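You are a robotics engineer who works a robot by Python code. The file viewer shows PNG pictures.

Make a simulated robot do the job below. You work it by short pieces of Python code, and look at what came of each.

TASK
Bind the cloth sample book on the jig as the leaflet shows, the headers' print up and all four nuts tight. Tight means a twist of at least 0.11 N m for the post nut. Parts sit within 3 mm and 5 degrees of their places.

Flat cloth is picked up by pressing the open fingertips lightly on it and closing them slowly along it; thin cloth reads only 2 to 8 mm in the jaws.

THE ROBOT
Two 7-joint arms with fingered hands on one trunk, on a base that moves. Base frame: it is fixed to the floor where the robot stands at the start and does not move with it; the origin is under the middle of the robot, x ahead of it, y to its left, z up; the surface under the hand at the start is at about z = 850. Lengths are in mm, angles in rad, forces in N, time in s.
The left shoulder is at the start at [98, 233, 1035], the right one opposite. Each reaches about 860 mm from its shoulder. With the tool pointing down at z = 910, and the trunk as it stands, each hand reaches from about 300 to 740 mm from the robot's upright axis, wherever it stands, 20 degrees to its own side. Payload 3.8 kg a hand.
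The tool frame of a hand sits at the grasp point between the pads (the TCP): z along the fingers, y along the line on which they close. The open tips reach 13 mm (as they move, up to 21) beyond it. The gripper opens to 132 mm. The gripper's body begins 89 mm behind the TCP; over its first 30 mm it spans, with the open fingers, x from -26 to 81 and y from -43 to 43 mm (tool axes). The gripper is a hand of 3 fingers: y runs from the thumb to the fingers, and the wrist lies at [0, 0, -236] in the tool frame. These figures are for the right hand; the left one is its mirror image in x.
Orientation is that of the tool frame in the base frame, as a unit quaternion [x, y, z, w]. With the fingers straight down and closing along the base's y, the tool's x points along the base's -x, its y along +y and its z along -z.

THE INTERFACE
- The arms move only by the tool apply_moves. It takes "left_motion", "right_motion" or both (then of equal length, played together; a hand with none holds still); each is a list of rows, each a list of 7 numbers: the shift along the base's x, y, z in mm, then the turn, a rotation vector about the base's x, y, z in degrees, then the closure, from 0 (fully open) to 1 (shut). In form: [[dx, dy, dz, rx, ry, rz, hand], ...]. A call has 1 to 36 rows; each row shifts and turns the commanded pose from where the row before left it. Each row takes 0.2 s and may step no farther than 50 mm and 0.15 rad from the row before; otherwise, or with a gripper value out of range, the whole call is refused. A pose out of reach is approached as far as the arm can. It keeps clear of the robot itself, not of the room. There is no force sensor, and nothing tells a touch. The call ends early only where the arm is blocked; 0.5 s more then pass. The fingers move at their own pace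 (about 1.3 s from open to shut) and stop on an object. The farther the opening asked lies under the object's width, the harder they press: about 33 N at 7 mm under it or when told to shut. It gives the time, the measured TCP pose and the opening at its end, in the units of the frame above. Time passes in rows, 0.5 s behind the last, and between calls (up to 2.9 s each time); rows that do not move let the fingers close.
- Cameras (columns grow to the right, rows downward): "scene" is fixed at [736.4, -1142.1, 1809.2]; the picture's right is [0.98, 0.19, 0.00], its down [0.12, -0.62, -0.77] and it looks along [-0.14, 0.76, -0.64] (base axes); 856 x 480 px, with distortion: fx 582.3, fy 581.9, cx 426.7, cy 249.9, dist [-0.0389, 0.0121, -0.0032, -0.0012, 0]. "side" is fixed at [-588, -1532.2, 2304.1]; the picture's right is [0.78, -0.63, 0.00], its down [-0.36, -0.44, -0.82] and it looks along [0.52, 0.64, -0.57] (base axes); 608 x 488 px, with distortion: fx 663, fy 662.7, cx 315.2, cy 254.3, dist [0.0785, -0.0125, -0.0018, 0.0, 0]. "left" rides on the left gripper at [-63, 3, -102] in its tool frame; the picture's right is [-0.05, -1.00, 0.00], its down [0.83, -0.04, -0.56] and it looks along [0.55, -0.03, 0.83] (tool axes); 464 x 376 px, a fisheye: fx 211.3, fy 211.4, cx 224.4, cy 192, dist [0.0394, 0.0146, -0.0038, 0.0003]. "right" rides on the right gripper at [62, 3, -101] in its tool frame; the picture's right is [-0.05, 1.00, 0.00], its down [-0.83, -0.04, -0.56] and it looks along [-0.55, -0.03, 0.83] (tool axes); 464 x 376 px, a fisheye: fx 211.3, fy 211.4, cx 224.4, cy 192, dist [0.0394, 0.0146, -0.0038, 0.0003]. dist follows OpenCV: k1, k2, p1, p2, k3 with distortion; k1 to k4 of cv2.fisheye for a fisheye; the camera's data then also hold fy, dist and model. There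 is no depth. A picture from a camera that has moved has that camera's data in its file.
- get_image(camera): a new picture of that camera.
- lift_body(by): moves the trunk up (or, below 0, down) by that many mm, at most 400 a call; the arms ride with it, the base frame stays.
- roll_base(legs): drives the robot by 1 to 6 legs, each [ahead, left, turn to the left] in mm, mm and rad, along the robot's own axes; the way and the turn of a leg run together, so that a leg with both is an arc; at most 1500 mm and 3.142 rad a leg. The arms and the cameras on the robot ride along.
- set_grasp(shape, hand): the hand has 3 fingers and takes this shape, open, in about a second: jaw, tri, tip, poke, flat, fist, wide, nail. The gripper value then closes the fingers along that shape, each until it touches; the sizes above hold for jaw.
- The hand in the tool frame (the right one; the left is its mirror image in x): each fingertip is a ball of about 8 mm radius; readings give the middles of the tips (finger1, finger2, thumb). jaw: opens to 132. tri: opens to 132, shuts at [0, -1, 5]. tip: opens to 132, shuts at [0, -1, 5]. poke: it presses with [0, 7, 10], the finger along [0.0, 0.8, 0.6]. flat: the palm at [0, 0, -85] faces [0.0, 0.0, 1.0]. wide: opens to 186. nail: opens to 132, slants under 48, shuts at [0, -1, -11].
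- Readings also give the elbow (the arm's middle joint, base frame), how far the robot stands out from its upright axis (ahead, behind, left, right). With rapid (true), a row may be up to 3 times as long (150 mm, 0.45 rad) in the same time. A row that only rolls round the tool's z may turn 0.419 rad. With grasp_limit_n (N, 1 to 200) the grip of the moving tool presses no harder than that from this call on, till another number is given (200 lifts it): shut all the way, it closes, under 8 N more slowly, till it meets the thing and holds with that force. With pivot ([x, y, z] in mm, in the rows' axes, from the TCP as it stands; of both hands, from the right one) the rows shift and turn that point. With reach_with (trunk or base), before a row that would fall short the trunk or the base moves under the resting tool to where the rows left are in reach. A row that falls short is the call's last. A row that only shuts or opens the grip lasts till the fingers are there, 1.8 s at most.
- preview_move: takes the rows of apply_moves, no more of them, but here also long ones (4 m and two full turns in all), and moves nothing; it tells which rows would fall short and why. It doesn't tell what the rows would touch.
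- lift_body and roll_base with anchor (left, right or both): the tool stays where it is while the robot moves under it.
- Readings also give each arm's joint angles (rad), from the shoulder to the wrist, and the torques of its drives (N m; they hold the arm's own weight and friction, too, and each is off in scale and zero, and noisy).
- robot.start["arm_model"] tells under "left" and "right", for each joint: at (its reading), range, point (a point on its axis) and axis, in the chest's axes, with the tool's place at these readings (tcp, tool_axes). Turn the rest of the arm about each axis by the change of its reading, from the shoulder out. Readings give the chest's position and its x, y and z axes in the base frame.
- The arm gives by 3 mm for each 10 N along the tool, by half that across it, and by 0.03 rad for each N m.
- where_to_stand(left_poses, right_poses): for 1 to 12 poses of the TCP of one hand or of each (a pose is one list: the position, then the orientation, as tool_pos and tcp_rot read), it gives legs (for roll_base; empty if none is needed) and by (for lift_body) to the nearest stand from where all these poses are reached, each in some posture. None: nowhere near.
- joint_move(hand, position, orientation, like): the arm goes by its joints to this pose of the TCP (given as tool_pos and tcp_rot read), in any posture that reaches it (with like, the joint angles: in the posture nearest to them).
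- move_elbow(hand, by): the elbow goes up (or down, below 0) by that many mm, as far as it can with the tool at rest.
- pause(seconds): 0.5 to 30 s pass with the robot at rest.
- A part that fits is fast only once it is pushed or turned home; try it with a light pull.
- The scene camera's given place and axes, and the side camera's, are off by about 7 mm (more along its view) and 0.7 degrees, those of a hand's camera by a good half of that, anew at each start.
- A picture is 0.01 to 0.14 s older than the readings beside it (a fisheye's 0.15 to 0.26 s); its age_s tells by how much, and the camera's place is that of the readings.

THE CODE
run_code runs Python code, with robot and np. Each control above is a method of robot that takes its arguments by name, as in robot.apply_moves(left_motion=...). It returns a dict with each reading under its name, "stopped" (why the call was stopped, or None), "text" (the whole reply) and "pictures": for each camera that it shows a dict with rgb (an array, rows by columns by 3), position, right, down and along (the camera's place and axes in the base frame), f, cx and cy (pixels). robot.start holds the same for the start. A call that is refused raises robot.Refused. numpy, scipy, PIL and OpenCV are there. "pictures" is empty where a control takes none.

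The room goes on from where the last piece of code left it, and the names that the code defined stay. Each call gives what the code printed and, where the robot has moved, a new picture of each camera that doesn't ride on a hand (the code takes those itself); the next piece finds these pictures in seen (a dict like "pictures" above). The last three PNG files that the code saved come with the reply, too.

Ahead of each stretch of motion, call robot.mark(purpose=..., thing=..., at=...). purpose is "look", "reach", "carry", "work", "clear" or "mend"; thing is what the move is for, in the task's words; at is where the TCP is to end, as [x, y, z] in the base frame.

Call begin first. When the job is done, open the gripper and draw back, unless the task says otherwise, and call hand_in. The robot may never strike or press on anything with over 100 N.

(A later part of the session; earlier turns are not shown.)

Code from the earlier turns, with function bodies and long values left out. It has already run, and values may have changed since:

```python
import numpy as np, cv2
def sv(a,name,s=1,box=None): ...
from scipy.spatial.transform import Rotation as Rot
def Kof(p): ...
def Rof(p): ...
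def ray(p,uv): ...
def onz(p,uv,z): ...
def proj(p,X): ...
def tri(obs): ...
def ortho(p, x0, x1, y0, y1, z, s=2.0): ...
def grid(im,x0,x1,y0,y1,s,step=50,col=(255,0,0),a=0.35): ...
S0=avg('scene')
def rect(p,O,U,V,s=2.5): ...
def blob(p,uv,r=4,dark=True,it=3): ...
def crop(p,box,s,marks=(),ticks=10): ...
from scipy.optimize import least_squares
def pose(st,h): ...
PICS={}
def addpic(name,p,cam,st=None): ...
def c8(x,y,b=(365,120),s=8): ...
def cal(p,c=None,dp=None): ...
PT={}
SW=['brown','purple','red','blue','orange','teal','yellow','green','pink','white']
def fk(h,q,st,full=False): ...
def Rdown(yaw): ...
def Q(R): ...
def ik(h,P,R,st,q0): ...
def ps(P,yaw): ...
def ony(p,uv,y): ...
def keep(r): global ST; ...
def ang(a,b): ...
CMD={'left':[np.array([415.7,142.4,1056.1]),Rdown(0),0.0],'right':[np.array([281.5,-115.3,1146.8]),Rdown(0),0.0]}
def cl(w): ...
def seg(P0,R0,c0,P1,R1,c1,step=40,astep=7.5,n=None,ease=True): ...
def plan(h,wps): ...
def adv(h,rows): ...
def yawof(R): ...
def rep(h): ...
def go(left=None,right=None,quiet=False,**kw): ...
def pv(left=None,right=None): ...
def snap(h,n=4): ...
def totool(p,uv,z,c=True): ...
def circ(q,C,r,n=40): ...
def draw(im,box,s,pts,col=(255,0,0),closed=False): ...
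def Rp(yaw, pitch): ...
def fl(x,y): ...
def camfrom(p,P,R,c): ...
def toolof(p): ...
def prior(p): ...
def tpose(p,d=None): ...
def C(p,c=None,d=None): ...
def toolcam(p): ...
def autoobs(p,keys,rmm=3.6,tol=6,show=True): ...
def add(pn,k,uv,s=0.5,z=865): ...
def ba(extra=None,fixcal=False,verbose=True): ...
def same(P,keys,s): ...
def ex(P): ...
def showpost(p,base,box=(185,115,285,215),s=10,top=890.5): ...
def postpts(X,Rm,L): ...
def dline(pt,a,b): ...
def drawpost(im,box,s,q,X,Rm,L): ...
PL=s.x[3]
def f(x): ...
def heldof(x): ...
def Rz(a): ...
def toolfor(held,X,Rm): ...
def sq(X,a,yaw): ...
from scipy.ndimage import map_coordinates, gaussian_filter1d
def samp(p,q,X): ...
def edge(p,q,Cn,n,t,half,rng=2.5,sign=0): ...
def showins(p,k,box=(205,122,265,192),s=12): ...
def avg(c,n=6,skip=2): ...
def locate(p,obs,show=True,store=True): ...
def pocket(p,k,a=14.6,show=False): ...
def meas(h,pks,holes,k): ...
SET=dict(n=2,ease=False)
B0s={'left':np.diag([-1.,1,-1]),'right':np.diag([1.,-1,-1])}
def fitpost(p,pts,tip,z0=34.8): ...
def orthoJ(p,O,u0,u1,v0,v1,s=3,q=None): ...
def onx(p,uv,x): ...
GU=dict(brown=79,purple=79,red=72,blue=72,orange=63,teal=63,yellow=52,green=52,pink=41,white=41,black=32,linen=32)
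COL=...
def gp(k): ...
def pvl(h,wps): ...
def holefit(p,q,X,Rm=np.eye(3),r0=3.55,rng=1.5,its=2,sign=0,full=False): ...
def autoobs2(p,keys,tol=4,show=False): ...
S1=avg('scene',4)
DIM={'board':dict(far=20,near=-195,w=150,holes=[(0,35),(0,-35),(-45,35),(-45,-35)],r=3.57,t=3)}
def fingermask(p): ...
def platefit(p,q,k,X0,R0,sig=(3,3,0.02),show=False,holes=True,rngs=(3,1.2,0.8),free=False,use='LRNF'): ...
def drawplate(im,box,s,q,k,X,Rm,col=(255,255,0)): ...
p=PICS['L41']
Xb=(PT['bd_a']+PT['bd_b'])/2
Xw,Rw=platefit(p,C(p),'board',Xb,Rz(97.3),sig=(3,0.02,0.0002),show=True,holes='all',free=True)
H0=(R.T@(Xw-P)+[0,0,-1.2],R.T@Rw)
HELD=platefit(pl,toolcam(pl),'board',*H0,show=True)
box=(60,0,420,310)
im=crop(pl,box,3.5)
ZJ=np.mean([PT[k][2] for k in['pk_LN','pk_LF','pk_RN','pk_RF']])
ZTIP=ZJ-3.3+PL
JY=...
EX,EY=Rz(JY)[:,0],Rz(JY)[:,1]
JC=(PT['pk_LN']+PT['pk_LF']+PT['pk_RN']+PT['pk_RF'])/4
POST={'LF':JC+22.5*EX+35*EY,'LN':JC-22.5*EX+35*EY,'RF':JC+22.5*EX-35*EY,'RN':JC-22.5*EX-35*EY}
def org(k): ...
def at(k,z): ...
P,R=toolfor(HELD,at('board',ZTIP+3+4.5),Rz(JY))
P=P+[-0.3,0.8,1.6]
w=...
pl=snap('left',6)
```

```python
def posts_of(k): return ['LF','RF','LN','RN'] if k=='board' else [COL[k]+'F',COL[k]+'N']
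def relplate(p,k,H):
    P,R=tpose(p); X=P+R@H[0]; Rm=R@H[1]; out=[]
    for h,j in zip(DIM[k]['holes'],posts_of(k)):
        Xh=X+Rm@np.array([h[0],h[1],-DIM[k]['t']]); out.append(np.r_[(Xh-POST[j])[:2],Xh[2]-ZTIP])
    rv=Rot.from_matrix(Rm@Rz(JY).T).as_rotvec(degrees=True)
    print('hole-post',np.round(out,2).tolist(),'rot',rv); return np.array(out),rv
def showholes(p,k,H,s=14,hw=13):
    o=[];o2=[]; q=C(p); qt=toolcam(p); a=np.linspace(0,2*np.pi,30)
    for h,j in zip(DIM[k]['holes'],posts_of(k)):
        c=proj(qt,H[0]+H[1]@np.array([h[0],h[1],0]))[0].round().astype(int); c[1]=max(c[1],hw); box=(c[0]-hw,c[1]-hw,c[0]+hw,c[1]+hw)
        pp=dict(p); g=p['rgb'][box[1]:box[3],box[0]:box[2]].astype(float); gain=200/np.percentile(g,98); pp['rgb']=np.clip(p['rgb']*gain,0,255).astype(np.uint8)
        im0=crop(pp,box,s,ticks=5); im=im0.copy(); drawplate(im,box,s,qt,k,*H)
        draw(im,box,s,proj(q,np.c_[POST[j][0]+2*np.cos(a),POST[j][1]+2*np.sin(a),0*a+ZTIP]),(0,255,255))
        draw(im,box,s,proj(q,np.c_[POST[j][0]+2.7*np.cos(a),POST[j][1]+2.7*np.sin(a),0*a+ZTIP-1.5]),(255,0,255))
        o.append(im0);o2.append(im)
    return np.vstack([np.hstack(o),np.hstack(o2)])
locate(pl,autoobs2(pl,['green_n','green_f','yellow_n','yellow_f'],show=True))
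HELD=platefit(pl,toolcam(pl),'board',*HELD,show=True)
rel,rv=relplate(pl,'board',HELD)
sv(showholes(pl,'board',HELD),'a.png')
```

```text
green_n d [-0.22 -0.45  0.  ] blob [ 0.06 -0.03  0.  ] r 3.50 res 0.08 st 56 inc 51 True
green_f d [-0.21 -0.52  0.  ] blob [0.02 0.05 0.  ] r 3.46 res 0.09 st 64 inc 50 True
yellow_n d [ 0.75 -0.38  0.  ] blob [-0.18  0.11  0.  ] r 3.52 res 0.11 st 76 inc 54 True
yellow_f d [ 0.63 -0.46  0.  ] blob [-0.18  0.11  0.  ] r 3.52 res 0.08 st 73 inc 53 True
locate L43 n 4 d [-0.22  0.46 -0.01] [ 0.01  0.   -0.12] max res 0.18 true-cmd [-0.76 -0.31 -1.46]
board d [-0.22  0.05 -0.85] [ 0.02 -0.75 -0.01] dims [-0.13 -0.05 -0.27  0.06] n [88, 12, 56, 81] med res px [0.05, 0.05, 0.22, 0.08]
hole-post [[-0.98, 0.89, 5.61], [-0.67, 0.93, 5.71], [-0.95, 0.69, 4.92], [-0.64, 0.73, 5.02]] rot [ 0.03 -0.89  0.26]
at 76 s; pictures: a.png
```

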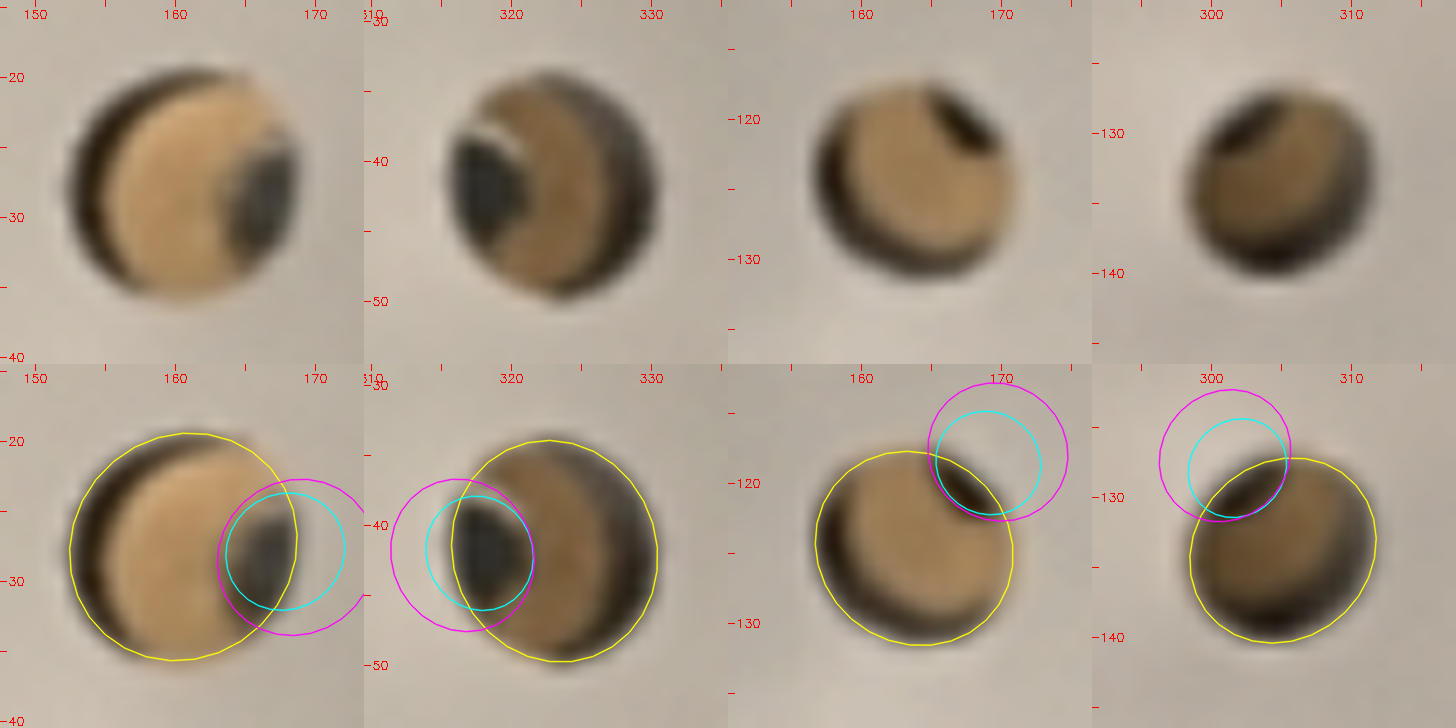

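```python
def corr(p,k,H,ztop,pitch=0,gain=1.0,off=(0,0)):
    Rt=Rz(JY)@Rot.from_euler('y',pitch,degrees=True).as_matrix()
    mid=np.r_[(org(k)-22.5*EX)[:2]+off,ztop]
    Pd,Rd=toolfor(H,mid+22.5*Rt[:,0],Rt); P,R=tpose(p); d=Pd-P; d[:2]*=gain
    return d,Rd@R.T@CMD[p['cam']][1]
d,Rn=corr(pl,'board',HELD,ZTIP+3+1.3,pitch=0.15,gain=0.9); print(d)
r=go(left=[dict(d=d,R=Rn,n=2),SET])
pl=snap('left',4); locate(pl,autoobs2(pl,['green_n','green_f','yellow_n','yellow_f']))
HELD=platefit(pl,toolcam(pl),'board',*HELD,show=True); rel,rv=relplate(pl,'board',HELD)
sv(showholes(pl,'board',HELD),'a.png')
```

```text
[ 0.75 -0.51 -3.02]
left t 76.7 pos [481.2  77.3 905.2] err [-0.13 -1.83 -2.49] rot err [-0.31  0.09  0.16] yaw 7.3 w 147.2 tips [[-11.7, 80.8, 0.7], [12.0, 81.6, 1.0], [-0.5, -80.3, 0.9]] q [2.171, 0.981, -1.227, 1.792, -1.304, 1.686, -0.115] tau [11.64, 4.76, 4.01, -1.53, -0.06, 0.02, 0.01] stop None
locate L44 n 4 d [ 0.21  0.82 -0.15] [ 0.06 -0.01  0.03] max res 0.17 true-cmd [-0.42 -0.52 -1.69]
board d [ 0.01 -0.01  0.09] [ 0.01 -0.05  0.01] dims [-0.02  0.06 -0.01  0.05] n [91, 12, 62, 82] med res px [0.05, 0.04, 0.19, 0.08]
hole-post [[0.27, -0.25, 0.5], [0.2, -0.26, 0.73], [0.26, -0.2, 0.77], [0.19, -0.21, 0.99]] rot [-0.23  0.31 -0.06]
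at 77 s; pictures: scene, side, a.png
```

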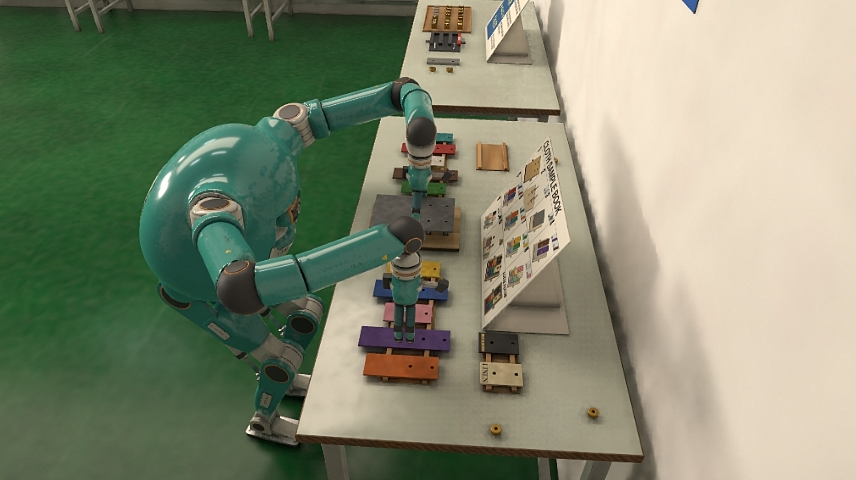

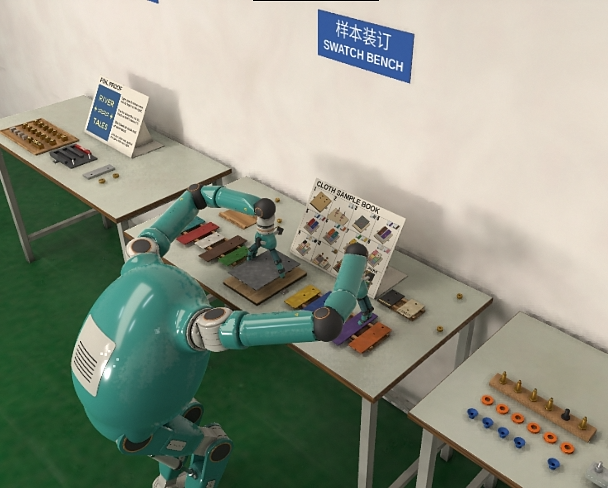

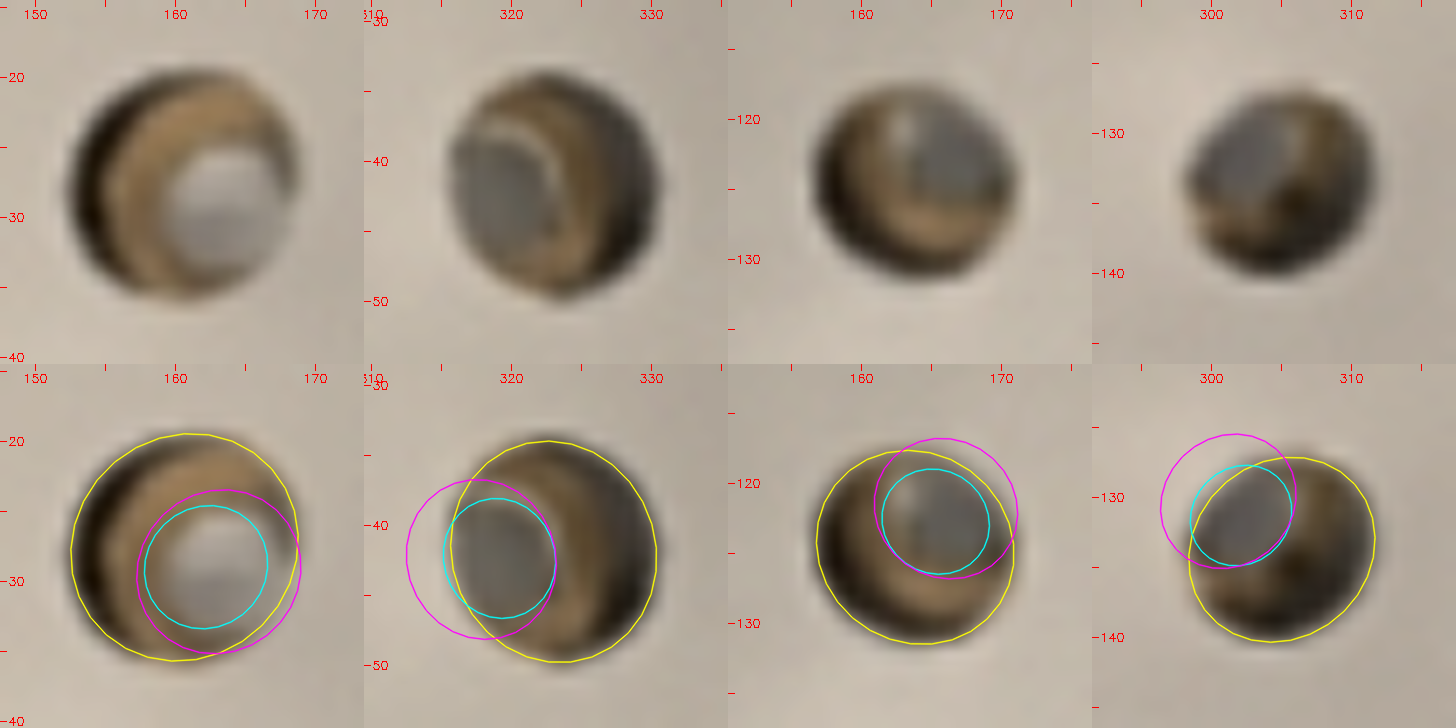

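```python
r=go(left=[dict(d=(-0.1,-0.1,-9),n=4,ease=False),SET])
pl=snap('left',4); locate(pl,autoobs2(pl,['green_n','green_f','yellow_n','yellow_f']))
HELD=platefit(pl,toolcam(pl),'board',*HELD,show=True,holes=False); rel,rv=relplate(pl,'board',HELD)
sv(showholes(pl,'board',HELD),'a.png')
```

```text
left t 78.1 pos [480.6  78.6 896.4] err [-0.63 -0.43 -2.29] rot err [-0.31 -0.03  0.16] yaw 7.3 w 146.0 tips [[-11.7, 80.8, 0.7], [12.0, 81.6, 1.0], [-0.5, -80.3, 0.9]] q [2.157, 0.981, -1.232, 1.801, -1.318, 1.674, -0.113] tau [11.28, 5.01, 4.04, -1.75, 0.03, -0.04, 0.05] stop None
locate L45 n 3 d [-0.42  0.06  0.88] [ 0.  0. -0.] max res 0.08 true-cmd [-0.55 -0.47 -0.77]
board d [-0.22 -0.07  1.66] [0.14 1.08 0.07] dims [-0.02  0.02  0.02  0.  ] n [86, 14, 57, 0] med res px [0.05, 0.07, 0.17, None]
hole-post [[0.19, -0.37, -9.24], [0.05, -0.39, -8.76], [0.19, -0.27, -8.21], [0.05, -0.28, -7.73]] rot [-0.55  1.26 -0.12]
at 78 s; pictures: scene, side, a.png
```

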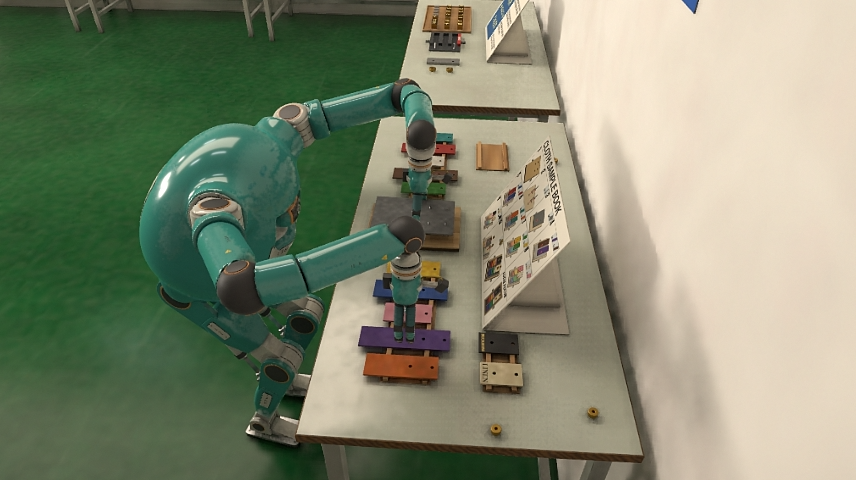

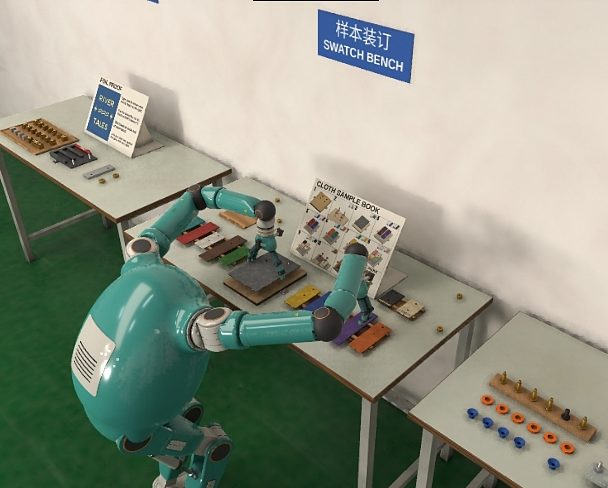

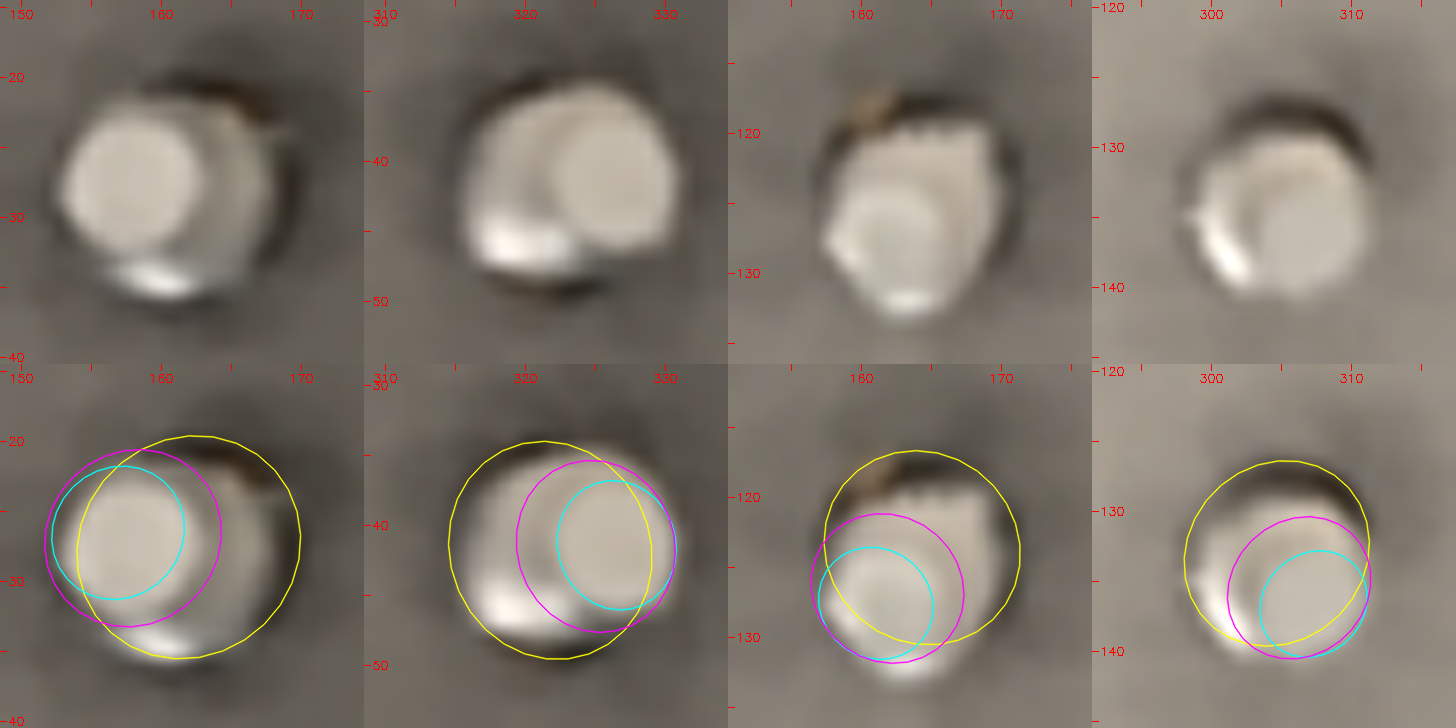

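```python
d,Rn=corr(pl,'board',HELD,ZJ+3+7.0,pitch=0.3,gain=1,off=(0,-0.2)); print(d, tpose(pl)[0]+d)
r=go(left=[dict(d=d,R=Rn,n=6),SET])
pl=snap('left',4); locate(pl,autoobs2(pl,['green_n','green_f','yellow_n','yellow_f']))
HELD=platefit(pl,toolcam(pl),'board',*HELD,show=True,holes=False); rel,rv=relplate(pl,'board',HELD); print(tpose(pl)[0],rel[:,2]+ZTIP-ZJ)
sv(pl['rgb'],'a.png',2.5)
```

```text
[ -0.2   -0.03 -22.74] [480.48  78.53 875.18]
left t 80.0 pos [482.1  79.6 874.4] err [ 1.07  0.6  -1.55] rot err [-0.07  0.06  0.14] yaw 7.5 w 146.0 tips [[-11.7, 80.8, 0.7], [12.0, 81.6, 1.0], [-0.5, -80.3, 0.9]] q [2.122, 0.974, -1.253, 1.833, -1.372, 1.642, -0.096] tau [11.61, 5.03, 3.88, -0.92, 0.05, 0.02, -0.01] stop None
locate L46 n 1 d [-0.8   0.32 -0.39] [ 0.02  0.   -0.03] max res 0.14 true-cmd [ 0.33  0.19 -1.26]
board d [ 0.21 -0.02 -0.15] [-0.   -0.12 -0.06] dims [ 0.01 -0.03 -0.03  0.  ] n [85, 14, 72, 0] med res px [0.09, 0.02, 0.13, None]
hole-post [[0.73, 0.26, -30.66], [0.65, 0.25, -30.93], [0.72, 0.31, -30.48], [0.64, 0.3, -30.74]] rot [ 0.19  0.26 -0.07]
[481.36  79.19 874.68] [6.59 6.32 6.78 6.51]
at 80 s; pictures: scene, side, a.png
```

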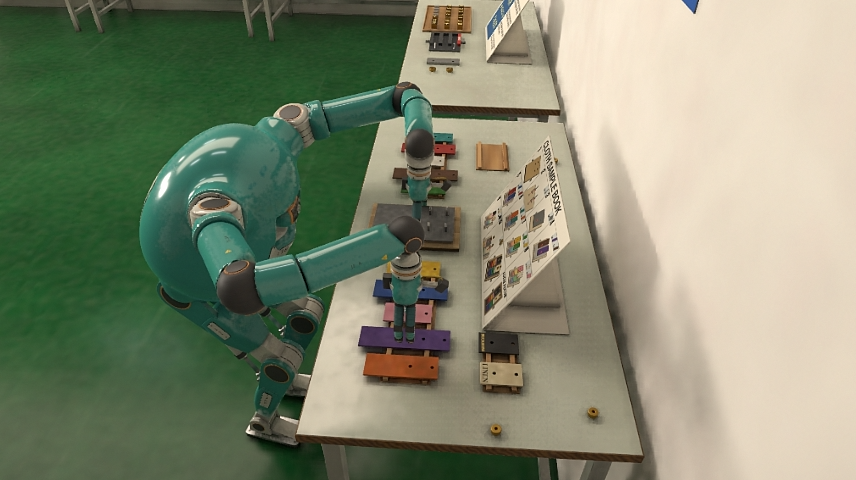

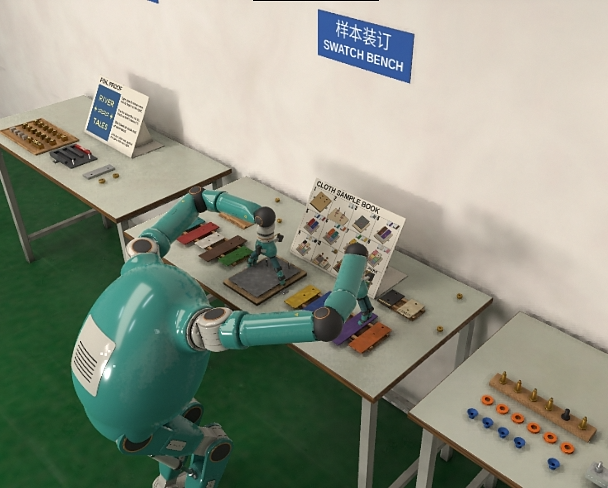

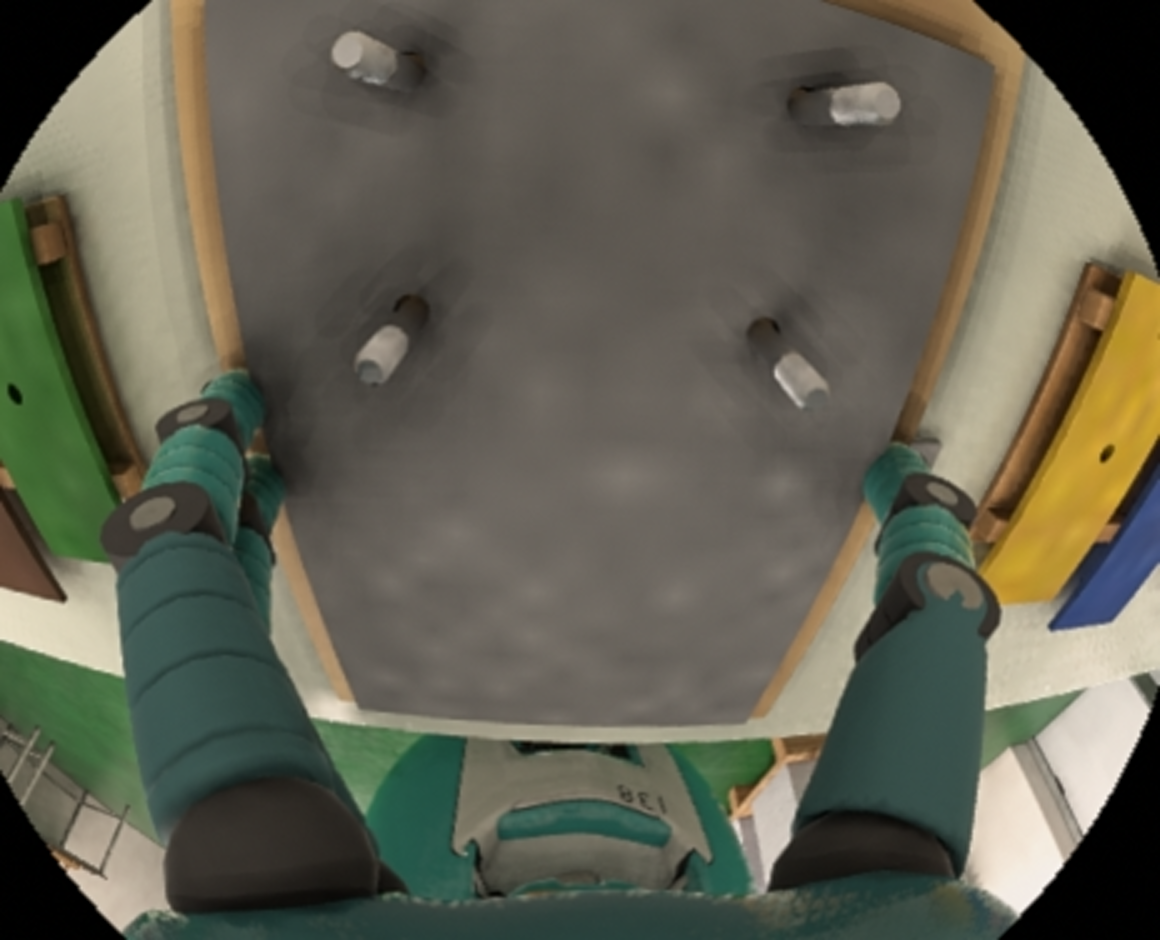

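```python
r=go(left=[dict(d=(-0.3,0,-1.8),n=1)],quiet=True)
robot.mark(purpose='clear',thing='back board',at=[481,79,930])
r=go(left=[dict(c=1-162/186,n=1),dict(n=1)],quiet=True)
r=go(left=[dict(d=(0,0,28),n=2),dict(d=(-3,20,28),n=1),SET])
pl=snap('left',6); print(pl['name']); locate(pl,autoobs2(pl,['green_n','green_f','yellow_n','yellow_f','brown_n','brown_f','blue_n','blue_f']))
Xw,Rw=platefit(pl,C(pl),'board',at('board',ZJ+3),Rz(JY),show=True,holes=False)
sv(pl['rgb'],'a.png',2.5)
```

```text
left t 83.2 pos [477.9  97.3 930.9] err [ 0.17 -1.7   0.75] rot err [-0.07  0.06  0.14] yaw 7.5 w 161.0 tips [[-11.8, 88.7, -3.9], [11.8, 89.1, -3.4], [0.0, -90.0, -5.0]] q [2.232, 1.042, -1.225, 1.812, -1.258, 1.723, -0.134] tau [10.52, 3.33, 3.53, -2.47, -0.09, -0.1, 0.02] stop None
L47
locate L47 n 4 d [-0.21  0.22 -0.98] [ 0.01 -0.   -0.08] max res 0.18 true-cmd [ 0.26 -1.3   0.58]
board d [-0.13 -0.05  1.75] [ 0.12 -0.21 -0.05] dims [ 0.03 -0.07 -0.06  0.  ] n [140, 72, 72, 0] med res px [0.11, 0.14, 0.11, None]
at 83 s; pictures: scene, side, a.png
```

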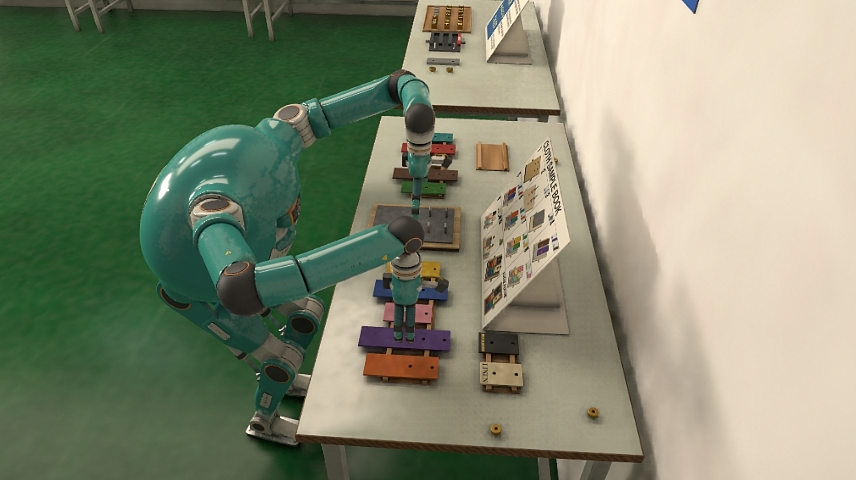

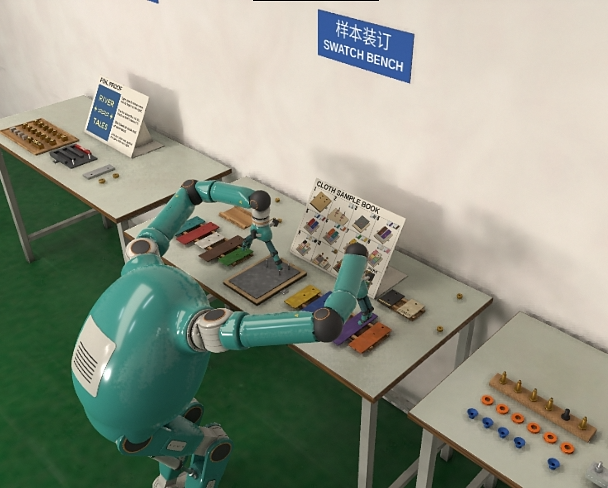

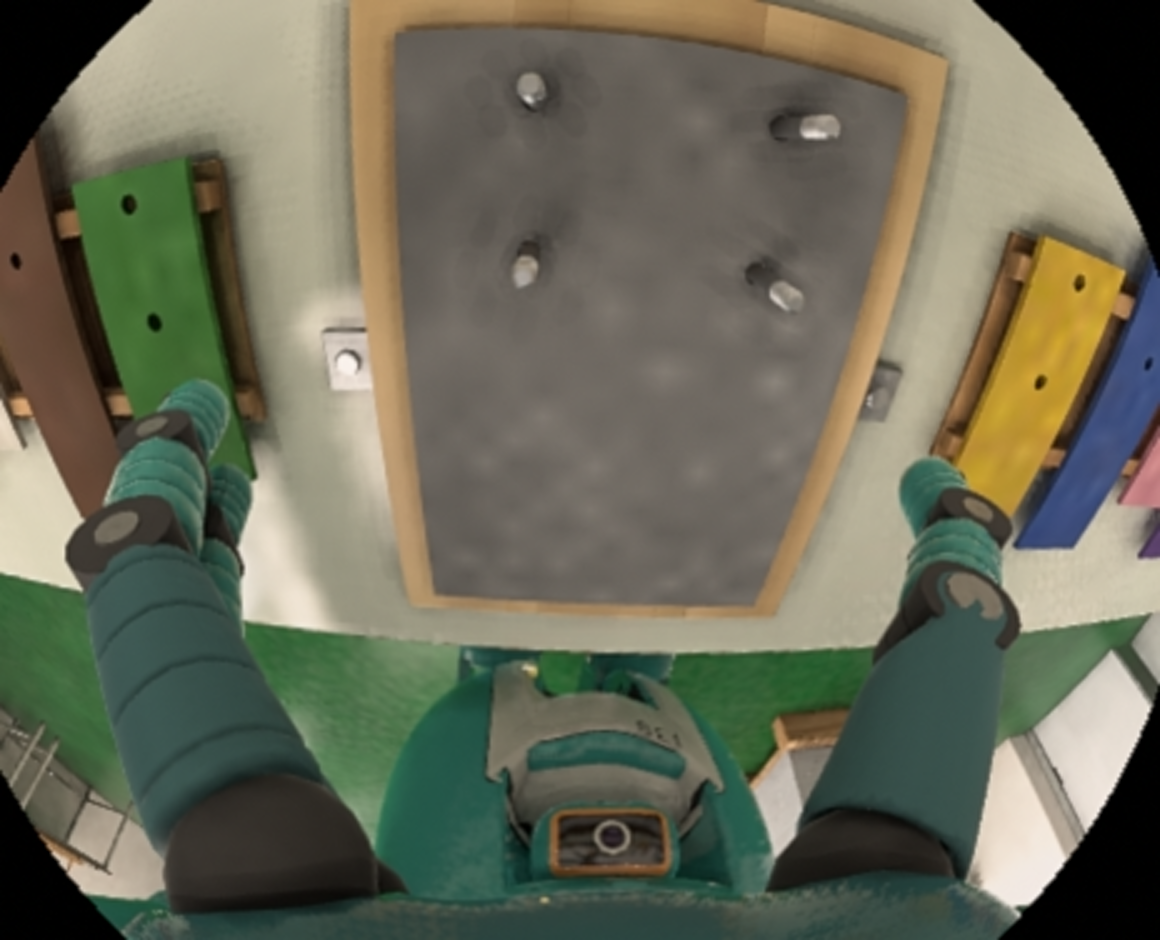

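```python
for k in['jig_NL','jig_NR','jig_FR']: print(k,(PT[k]-org('board'))@Rz(JY))
DIM['jig']=dict(far=42,near=-203,w=184,holes=[],r=3.5,t=13)
for nm in['L0','L25','L23','L9','R38']:
    p=PICS[nm]; print(nm,end=' '); platefit(p,C(p),'jig',at('board',ZJ),Rz(JY),sig=(0.3,0.02,0.0002),show=True,holes=False,free=True,rngs=(5,2,1))
```

```text
jig_NL [-206.94   90.44   -0.02]
jig_NR [-206.71  -90.64   -0.02]
jig_FR [ 36.93 -89.48  -0.02]
L0 jig d [-0.01 -0.04  0.  ] [ 0.   -0.    0.09] dims [-2.08  0.    3.81  0.  ] n [142, 0, 89, 0] med res px [0.09, None, 0.05, None]
L25 jig d [-0.03  0.17  0.  ] [ 0.   -0.    0.24] dims [-1.84  0.    4.48  0.  ] n [82, 0, 61, 0] med res px [0.07, None, 0.09, None]
L23 jig d [-0.01  0.    0.  ] [ 0.   -0.   -0.36] dims [-1.03  0.    4.55  0.  ] n [53, 0, 43, 0] med res px [0.12, None, 0.14, None]
L9 jig d [-0.04  0.47  0.  ] [ 0.   -0.25  0.1 ] dims [-1.36  0.58  4.4   0.  ] n [90, 83, 57, 0] med res px [0.19, 0.14, 0.11, None]
R38 jig d [ 0.01 -0.05  0.  ] [-0.    0.    0.12] dims [-1.95  1.44  0.    0.  ] n [138, 40, 0, 0] med res px [0.05, 0.47, None, None]
at 83 s; pictures: none, as the robot has not moved
```

```python
DIM['jig']=dict(far=37.5,near=-207,w=180,holes=[],r=3.5,t=13)
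for nm in['L0','L25','L16','L9','R38','R30','L47']:
    p=PICS[nm]; print(nm,((C(p)['position']-org('board'))@Rz(JY)),end=' '); platefit(p,C(p),'jig',at('board',ZJ),Rz(JY),sig=(0.3,0.02,0.0002),show=True,holes=False,free=True,rngs=(3,1.5,1))
p=PICS['L47']
platefit(p,C(p),'jig',at('board',ZJ),Rz(JY),show=True,holes=False); platefit(p,C(p),'board',at('board',ZJ+3),Rz(JY),show=True,holes=False)
S1=avg('scene',8); sv(np.vstack([crop(S1,(355,195,470,260),12),crop(S0,(355,225,470,260),12)]),'a.png')
```

```text
L0 [-71.77  69.31 289.75] jig d [ 0.01 -0.08  0.  ] [-0.   -0.    0.05] dims [-0.09  0.    0.89  0.  ] n [144, 0, 87, 0] med res px [0.09, None, 0.1, None]
L25 [ 48.51  29.16 141.14] jig d [-0.01  0.04  0.  ] [0.   0.   0.16] dims [0.03 0.   0.51 0.  ] n [81, 0, 61, 0] med res px [0.07, None, 0.08, None]
L16 [  1.66  52.94 172.  ] jig d [-0.01  0.01  0.  ] [0.   0.01 0.15] dims [-0.13 -0.47  0.47  0.  ] n [95, 87, 60, 0] med res px [0.08, 0.03, 0.13, None]
L9 [ -0.57  54.21 145.36] jig d [-0.01  0.02  0.  ] [-0.   -0.22  0.13] dims [ 0.06 -0.41  0.23  0.  ] n [91, 87, 56, 0] med res px [0.09, 0.04, 0.11, None]
R38 [-109.76  -31.66  198.  ] jig d [ 0.01 -0.11  0.  ] [0.   0.   0.08] dims [ 0.03 -0.84  0.    0.  ] n [136, 40, 0, 0] med res px [0.07, 0.18, None, None]
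R30 [-59.06 -28.41 144.4 ] jig d [-0.    0.01  0.  ] [-0.    0.    0.05] dims [-0.01 -0.87  0.    0.  ] n [89, 30, 0, 0] med res px [0.05, 0.15, None, None]
L47 [-14.13  25.39 164.36] jig d [ 0.01 -0.17  0.  ] [0.01 0.01 0.05] dims [ 0.02 -0.65  0.61  0.  ] n [158, 24, 87, 0] med res px [0.06, 0.03, 0.14, None]
jig d [-0.45 -0.41  0.02] [0.2  0.08 0.04] dims [ 0.03 -0.07 -0.06  0.  ] n [158, 25, 87, 0] med res px [0.06, 0.03, 0.11, None]
board d [-0.13 -0.05  1.75] [ 0.12 -0.21 -0.05] dims [ 0.03 -0.07 -0.06  0.  ] n [140, 72, 72, 0] med res px [0.11, 0.14, 0.11, None]
at 83 s; pictures: a.png
```

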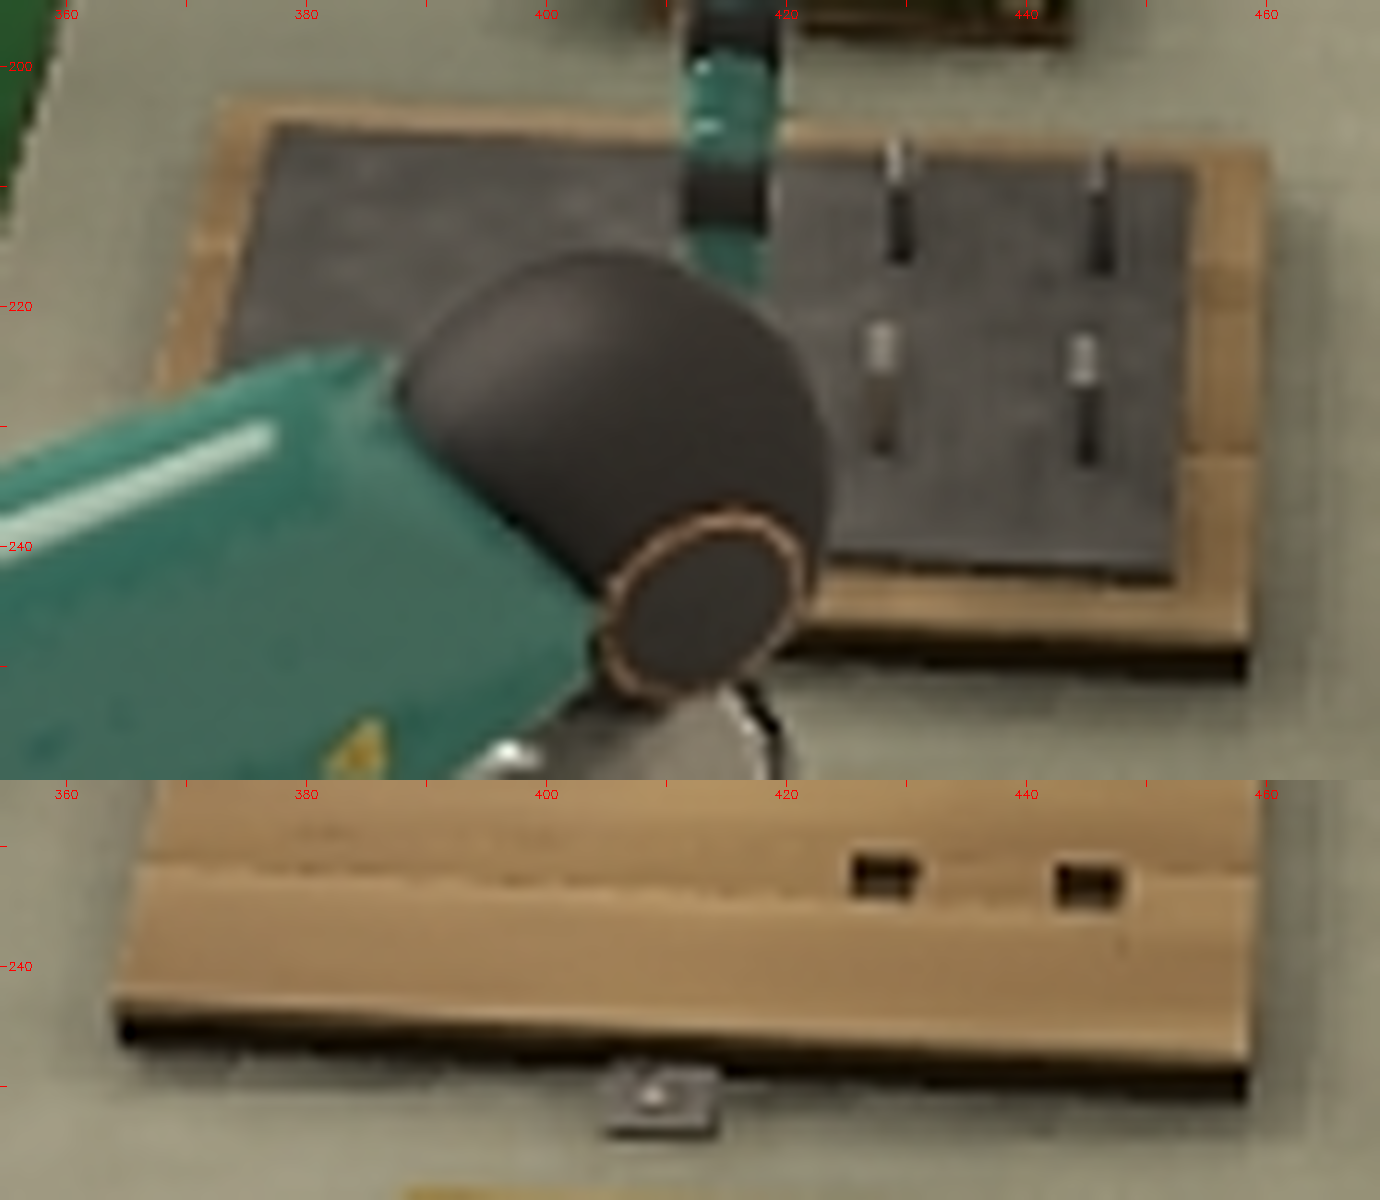

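```python
DIM['jig']=dict(far=37,near=-207.5,w=180,holes=[],r=3.5,t=13); JYJ=JY+0.09
ZS=np.mean([PT[k+'_n'][2] for k in SW]); print(ZS)
for k in SW: DIM[k]['t']=3.3
def Rh(h,y): return Rdown(y) if h=='left' else Rdown(y-180)
def wpose(k):
    g,y=gp(k); return g+Rz(y)[:,0]*GU[k],Rz(y)
def seepart(p,k,show=True,**kw):
    X,Rm=wpose(k); q=C(p)
    X,Rm=platefit(p,q,k,X,Rm,sig=(3,0.7,0.003),show=show,holes='all',**kw); return X,Rm
def grasp_pose(h,X,Rm,k,dz=0,dv=0):
    y=np.degrees(np.arctan2(Rm[1,0],Rm[0,0])); R=Rh(h,y)
    return X-Rm[:,0]*GU[k]+Rm[:,1]*dv+[0,0,3.1+dz]-R@np.array([0,-0.45,0]),R
for nm,k in(('R40','purple'),('R40','pink'),('R40','orange'),('R40','blue'),('L0','brown'),('L0','green'),('L17','red'),('L17','teal'),('L0','white'),('R35','yellow')):
    X,Rm=wpose(k); platefit(PICS[nm],C(PICS[nm]),k,X,Rm,sig=(3,0.02,0.0002),show=True,holes='all',free=True)
robot.mark(purpose='reach',thing='brown swatch',at=(gp('brown')[0]+[0,0,3]).tolist())
r=keep(robot.set_grasp(shape='jaw',hand='left')); CMD['left'][2]=0.0
Pl,Rl=grasp_pose('left',*wpose('brown'),'brown',dz=18,dv=1.6)
pr=PICS['R40']; Pr,Rr=grasp_pose('right',*seepart(pr,'purple'),'purple',dz=18); dr=Pr-tpose(pr)[0]; print(dr)
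r=go(left=[dict(P=Pl+[0,-45,35],R=Rl,c=cl(60),ease=False),dict(P=Pl+[0,0.7,1.2],step=25),dict(n=3,ease=False)],right=[dict(n=3,ease=False),dict(d=dr,c=cl(60),n=4)])
pl=snap('left',4); pr=snap('right',4); print(pl['name'],pr['name'])
def intool(p,X,Rm):
    P,R=tpose(p); return R.T@(X-P),R.T@Rm
def pickerr(p,k,dv=0):
    h=p['cam']; X,Rm=seepart(p,k); Pg,Rg=grasp_pose(h,X,Rm,k,dv=dv); P,R=tpose(p); d=Pg-P; dy=(yawof(Rg)-yawof(R)+180)%360-180
    print(h,k,'to go',d,'yaw %.2f'%dy); return d,dy,(X,Rm)
dl,yl,Wl=pickerr(pl,'brown',1.6); dr,yr,Wr=pickerr(pr,'purple')
sv(np.hstack([pl['rgb'],pr['rgb']]),'a.png',1.6)
```

```text
866.1036852416471
purple d [-0.01  0.01 -0.  ] [ 0.   -0.   -0.05] dims [-0.07  0.01  1.5  -0.01] n [124, 25, 25, 72] med res px [0.14, 0.12, 0.07, 0.08]
pink d [ 0.06 -0.05  0.  ] [ 0.  -0.  -0.1] dims [ 0.    0.   -0.69 -0.18] n [25, 0, 7, 72] med res px [0.07, None, 0.06, 0.09]
orange d [ 0.03 -0.03  0.  ] [-0.   -0.   -0.11] dims [ 0.16  0.19  0.27 -0.11] n [26, 25, 7, 72] med res px [0.07, 0.05, 0.07, 0.07]
blue d [-0.06  0.03 -0.  ] [0.   0.   0.08] dims [ 0.18  0.04  0.   -0.19] n [54, 25, 0, 72] med res px [0.23, 0.08, None, 0.06]
brown d [-0.12 -0.19  0.  ] [-0.    0.   -0.12] dims [-0.27  0.12  1.12 -0.39] n [58, 25, 9, 72] med res px [0.07, 0.04, 0.1, 0.08]
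green d [ 0.05  0.19 -0.  ] [0.  0.  0.1] dims [ 0.17  0.87  0.51 -0.18] n [41, 25, 25, 72] med res px [0.13, 0.19, 0.27, 0.1]
red d [-0.05 -0.11  0.  ] [ 0.  -0.  -0.1] dims [-0.17  0.    0.   -0.05] n [31, 0, 0, 72] med res px [0.1, None, None, 0.07]
teal d [-0.12  0.09 -0.  ] [ 0.   -0.    0.12] dims [-0.23 -0.    0.39 -0.14] n [48, 0, 22, 72] med res px [0.14, None, 0.06, 0.05]
white d [ 0.03 -0.02 -0.  ] [ 0.    0.   -0.06] dims [ 0.4   0.29 -0.08 -0.57] n [34, 25, 25, 72] med res px [0.07, 0.04, 0.15, 0.05]
yellow d [ 0.17 -0.24  0.  ] [ 0.   -0.   -0.17] dims [-0.06 -0.    0.24 -0.16] n [40, 0, 25, 36] med res px [0.08, None, 0.11, 0.07]
purple d [-0.01  0.01 -0.09] [-0.01 -0.02 -0.05] dims [-0.05  0.03  1.64 -0.01] n [124, 25, 25, 72] med res px [0.14, 0.12, 0.07, 0.08]
[  1.56   0.12 -24.67]
left t 86.6 pos [458.6 332.9 887.7] err [-1.2   0.88 -0.73] rot err [-0.11 -0.01  0.17] yaw 7.6 w 59.4 tips [[-11.7, 38.1, 5.4], [12.2, 38.2, 3.9], [0.5, -39.3, 3.6]] q [1.96, 1.698, -1.201, 1.997, -1.302, 1.618, -0.658] tau [7.27, 4.06, 3.96, -1.77, -0.06, -0.05, 0.02] stop None
right t 86.6 pos [ 543.1 -324.3  885. ] err [ 0.75 -1.56 -1.65] rot err [ 0.11  0.12 -0.29] yaw -172.9 w 60.3 tips [[12.2, 38.7, 5.5], [-12.6, 37.8, 5.3], [-0.2, -39.6, 4.2]] q [2.101, 1.477, -1.377, 1.656, 1.801, -1.614, 2.107] tau [12.59, 3.07, 6.18, -1.34, -0.01, -0.07, 0.03] stop None
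L48 R49
brown d [ 0.09 -0.18 -0.3 ] [-0.   -0.22 -0.17] dims [-0.    0.3   2.37  0.1 ] n [115, 25, 25, 72] med res px [0.18, 0.46, 0.12, 0.08]
left brown to go [  0.48  -1.59 -19.32] yaw -0.27
purple d [ 0.51 -0.56 -1.1 ] [-0.02 -0.1  -0.09] dims [-0.11 -0.06  1.47  0.  ] n [124, 25, 25, 72] med res px [0.11, 0.21, 0.1, 0.07]
right purple to go [ -0.72   0.56 -17.26] yaw 0.08
at 87 s; pictures: scene, side, a.png
```

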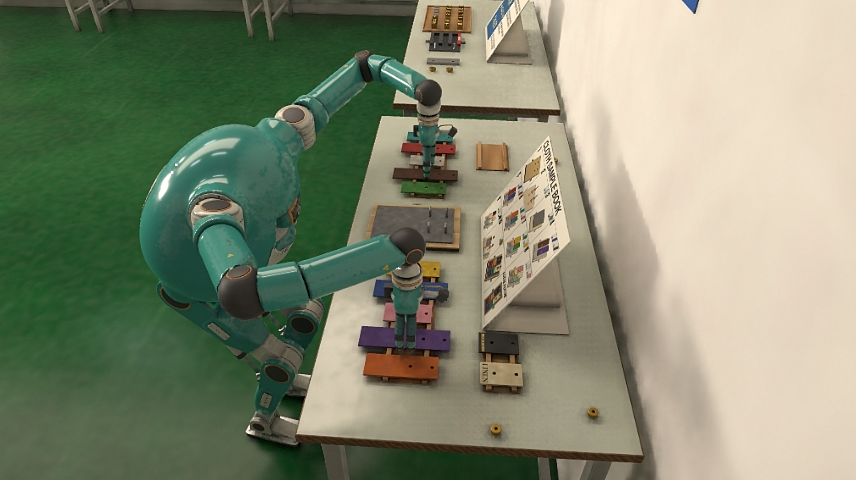

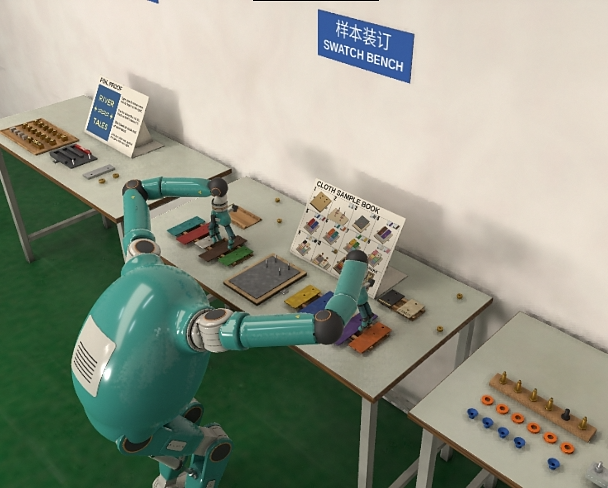

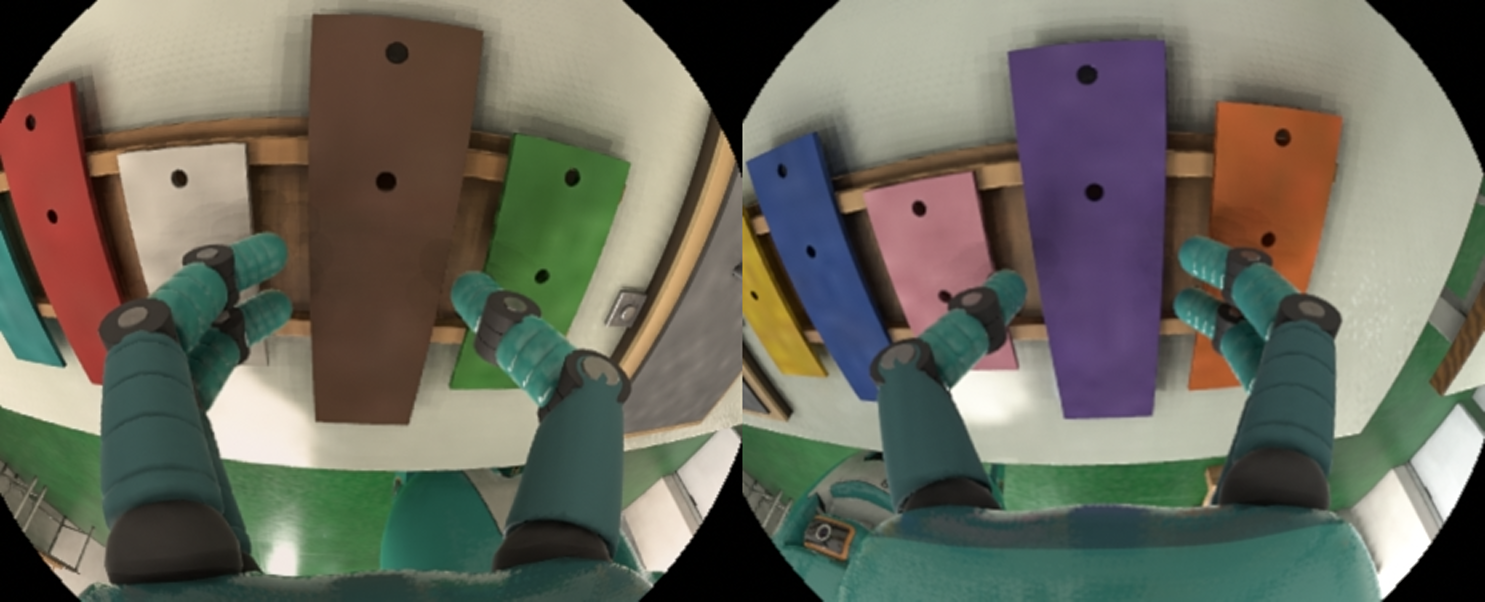

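```python
for ks,L in((('brown','purple'),194.6),(('red','blue'),172.4),(('orange','teal'),150.3),(('yellow','green'),128.6),(('pink','white'),106.6)):
    for k in ks: DIM[k]['near']=12-L
dl,yl,Wl=pickerr(pl,'brown',1.6); dr,yr,Wr=pickerr(pr,'purple')
r=go(left=[dict(d=[dl[0],dl[1]*0.65,-5],turn=yl,n=1),dict(d=(0,0,dl[2]+5),n=3,ease=False),SET],right=[dict(d=[dr[0]*.7,dr[1]*0.6,-5],n=1),dict(d=(0,0,dr[2]+5),n=3,ease=False)])
pl=snap('left',4); pr=snap('right',4)
dl,yl,Wl=pickerr(pl,'brown',1.6); dr,yr,Wr=pickerr(pr,'purple')
sv(np.hstack([crop(pl,(120,90,340,260),3.4),crop(pr,(120,90,340,260),3.4)]),'a.png')
```

```text
brown d [ 0.09 -0.17 -0.27] [ 0.01 -0.17 -0.17] dims [-0.02  0.29  0.48  0.1 ] n [117, 25, 25, 72] med res px [0.18, 0.47, 0.11, 0.09]
left brown to go [  0.48  -1.57 -19.21] yaw -0.28
purple d [ 0.5  -0.56 -1.12] [-0.02 -0.13 -0.1 ] dims [-0.1  -0.05  0.01  0.  ] n [126, 25, 25, 72] med res px [0.11, 0.21, 0.09, 0.08]
right purple to go [ -0.72   0.56 -17.32] yaw 0.08
left t 87.9 pos [459.  330.5 868.1] err [-1.28 -0.5  -1.12] rot err [-0.11 -0.01  0.45] yaw 7.6 w 59.5 tips [[-11.7, 38.1, 5.4], [12.2, 38.2, 3.9], [0.5, -39.3, 3.6]] q [1.922, 1.695, -1.215, 2.016, -1.332, 1.569, -0.649] tau [6.61, 5.62, 3.37, -2.11, -0.12, 0.03, -0.01] stop None
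right t 87.9 pos [ 543.2 -323.8  870.6] err [ 1.35 -1.4   1.26] rot err [ 0.11  0.12 -0.29] yaw -172.9 w 60.3 tips [[12.2, 38.7, 5.5], [-12.6, 37.8, 5.3], [-0.2, -39.6, 4.2]] q [2.068, 1.477, -1.382, 1.674, 1.785, -1.578, 2.114] tau [12.18, 2.67, 6.04, -1.29, -0.06, -0.05, 0.05] stop None
brown d [-0.24 -0.93  0.32] [ 0.05 -0.15 -0.14] dims [-0.07  0.09  0.56  0.15] n [115, 5, 25, 72] med res px [0.13, 0.06, 0.08, 0.12]
left brown to go [0.91 0.29 0.25] yaw -0.29
purple d [ 0.86 -0.08  0.73] [-0.02 -0.16 -0.13] dims [-0.07  0.02  0.01  0.02] n [125, 25, 25, 72] med res px [0.15, 0.28, 0.1, 0.1]
right purple to go [-0.14 -0.11 -0.32] yaw 0.07
at 88 s; pictures: scene, side, a.png
```

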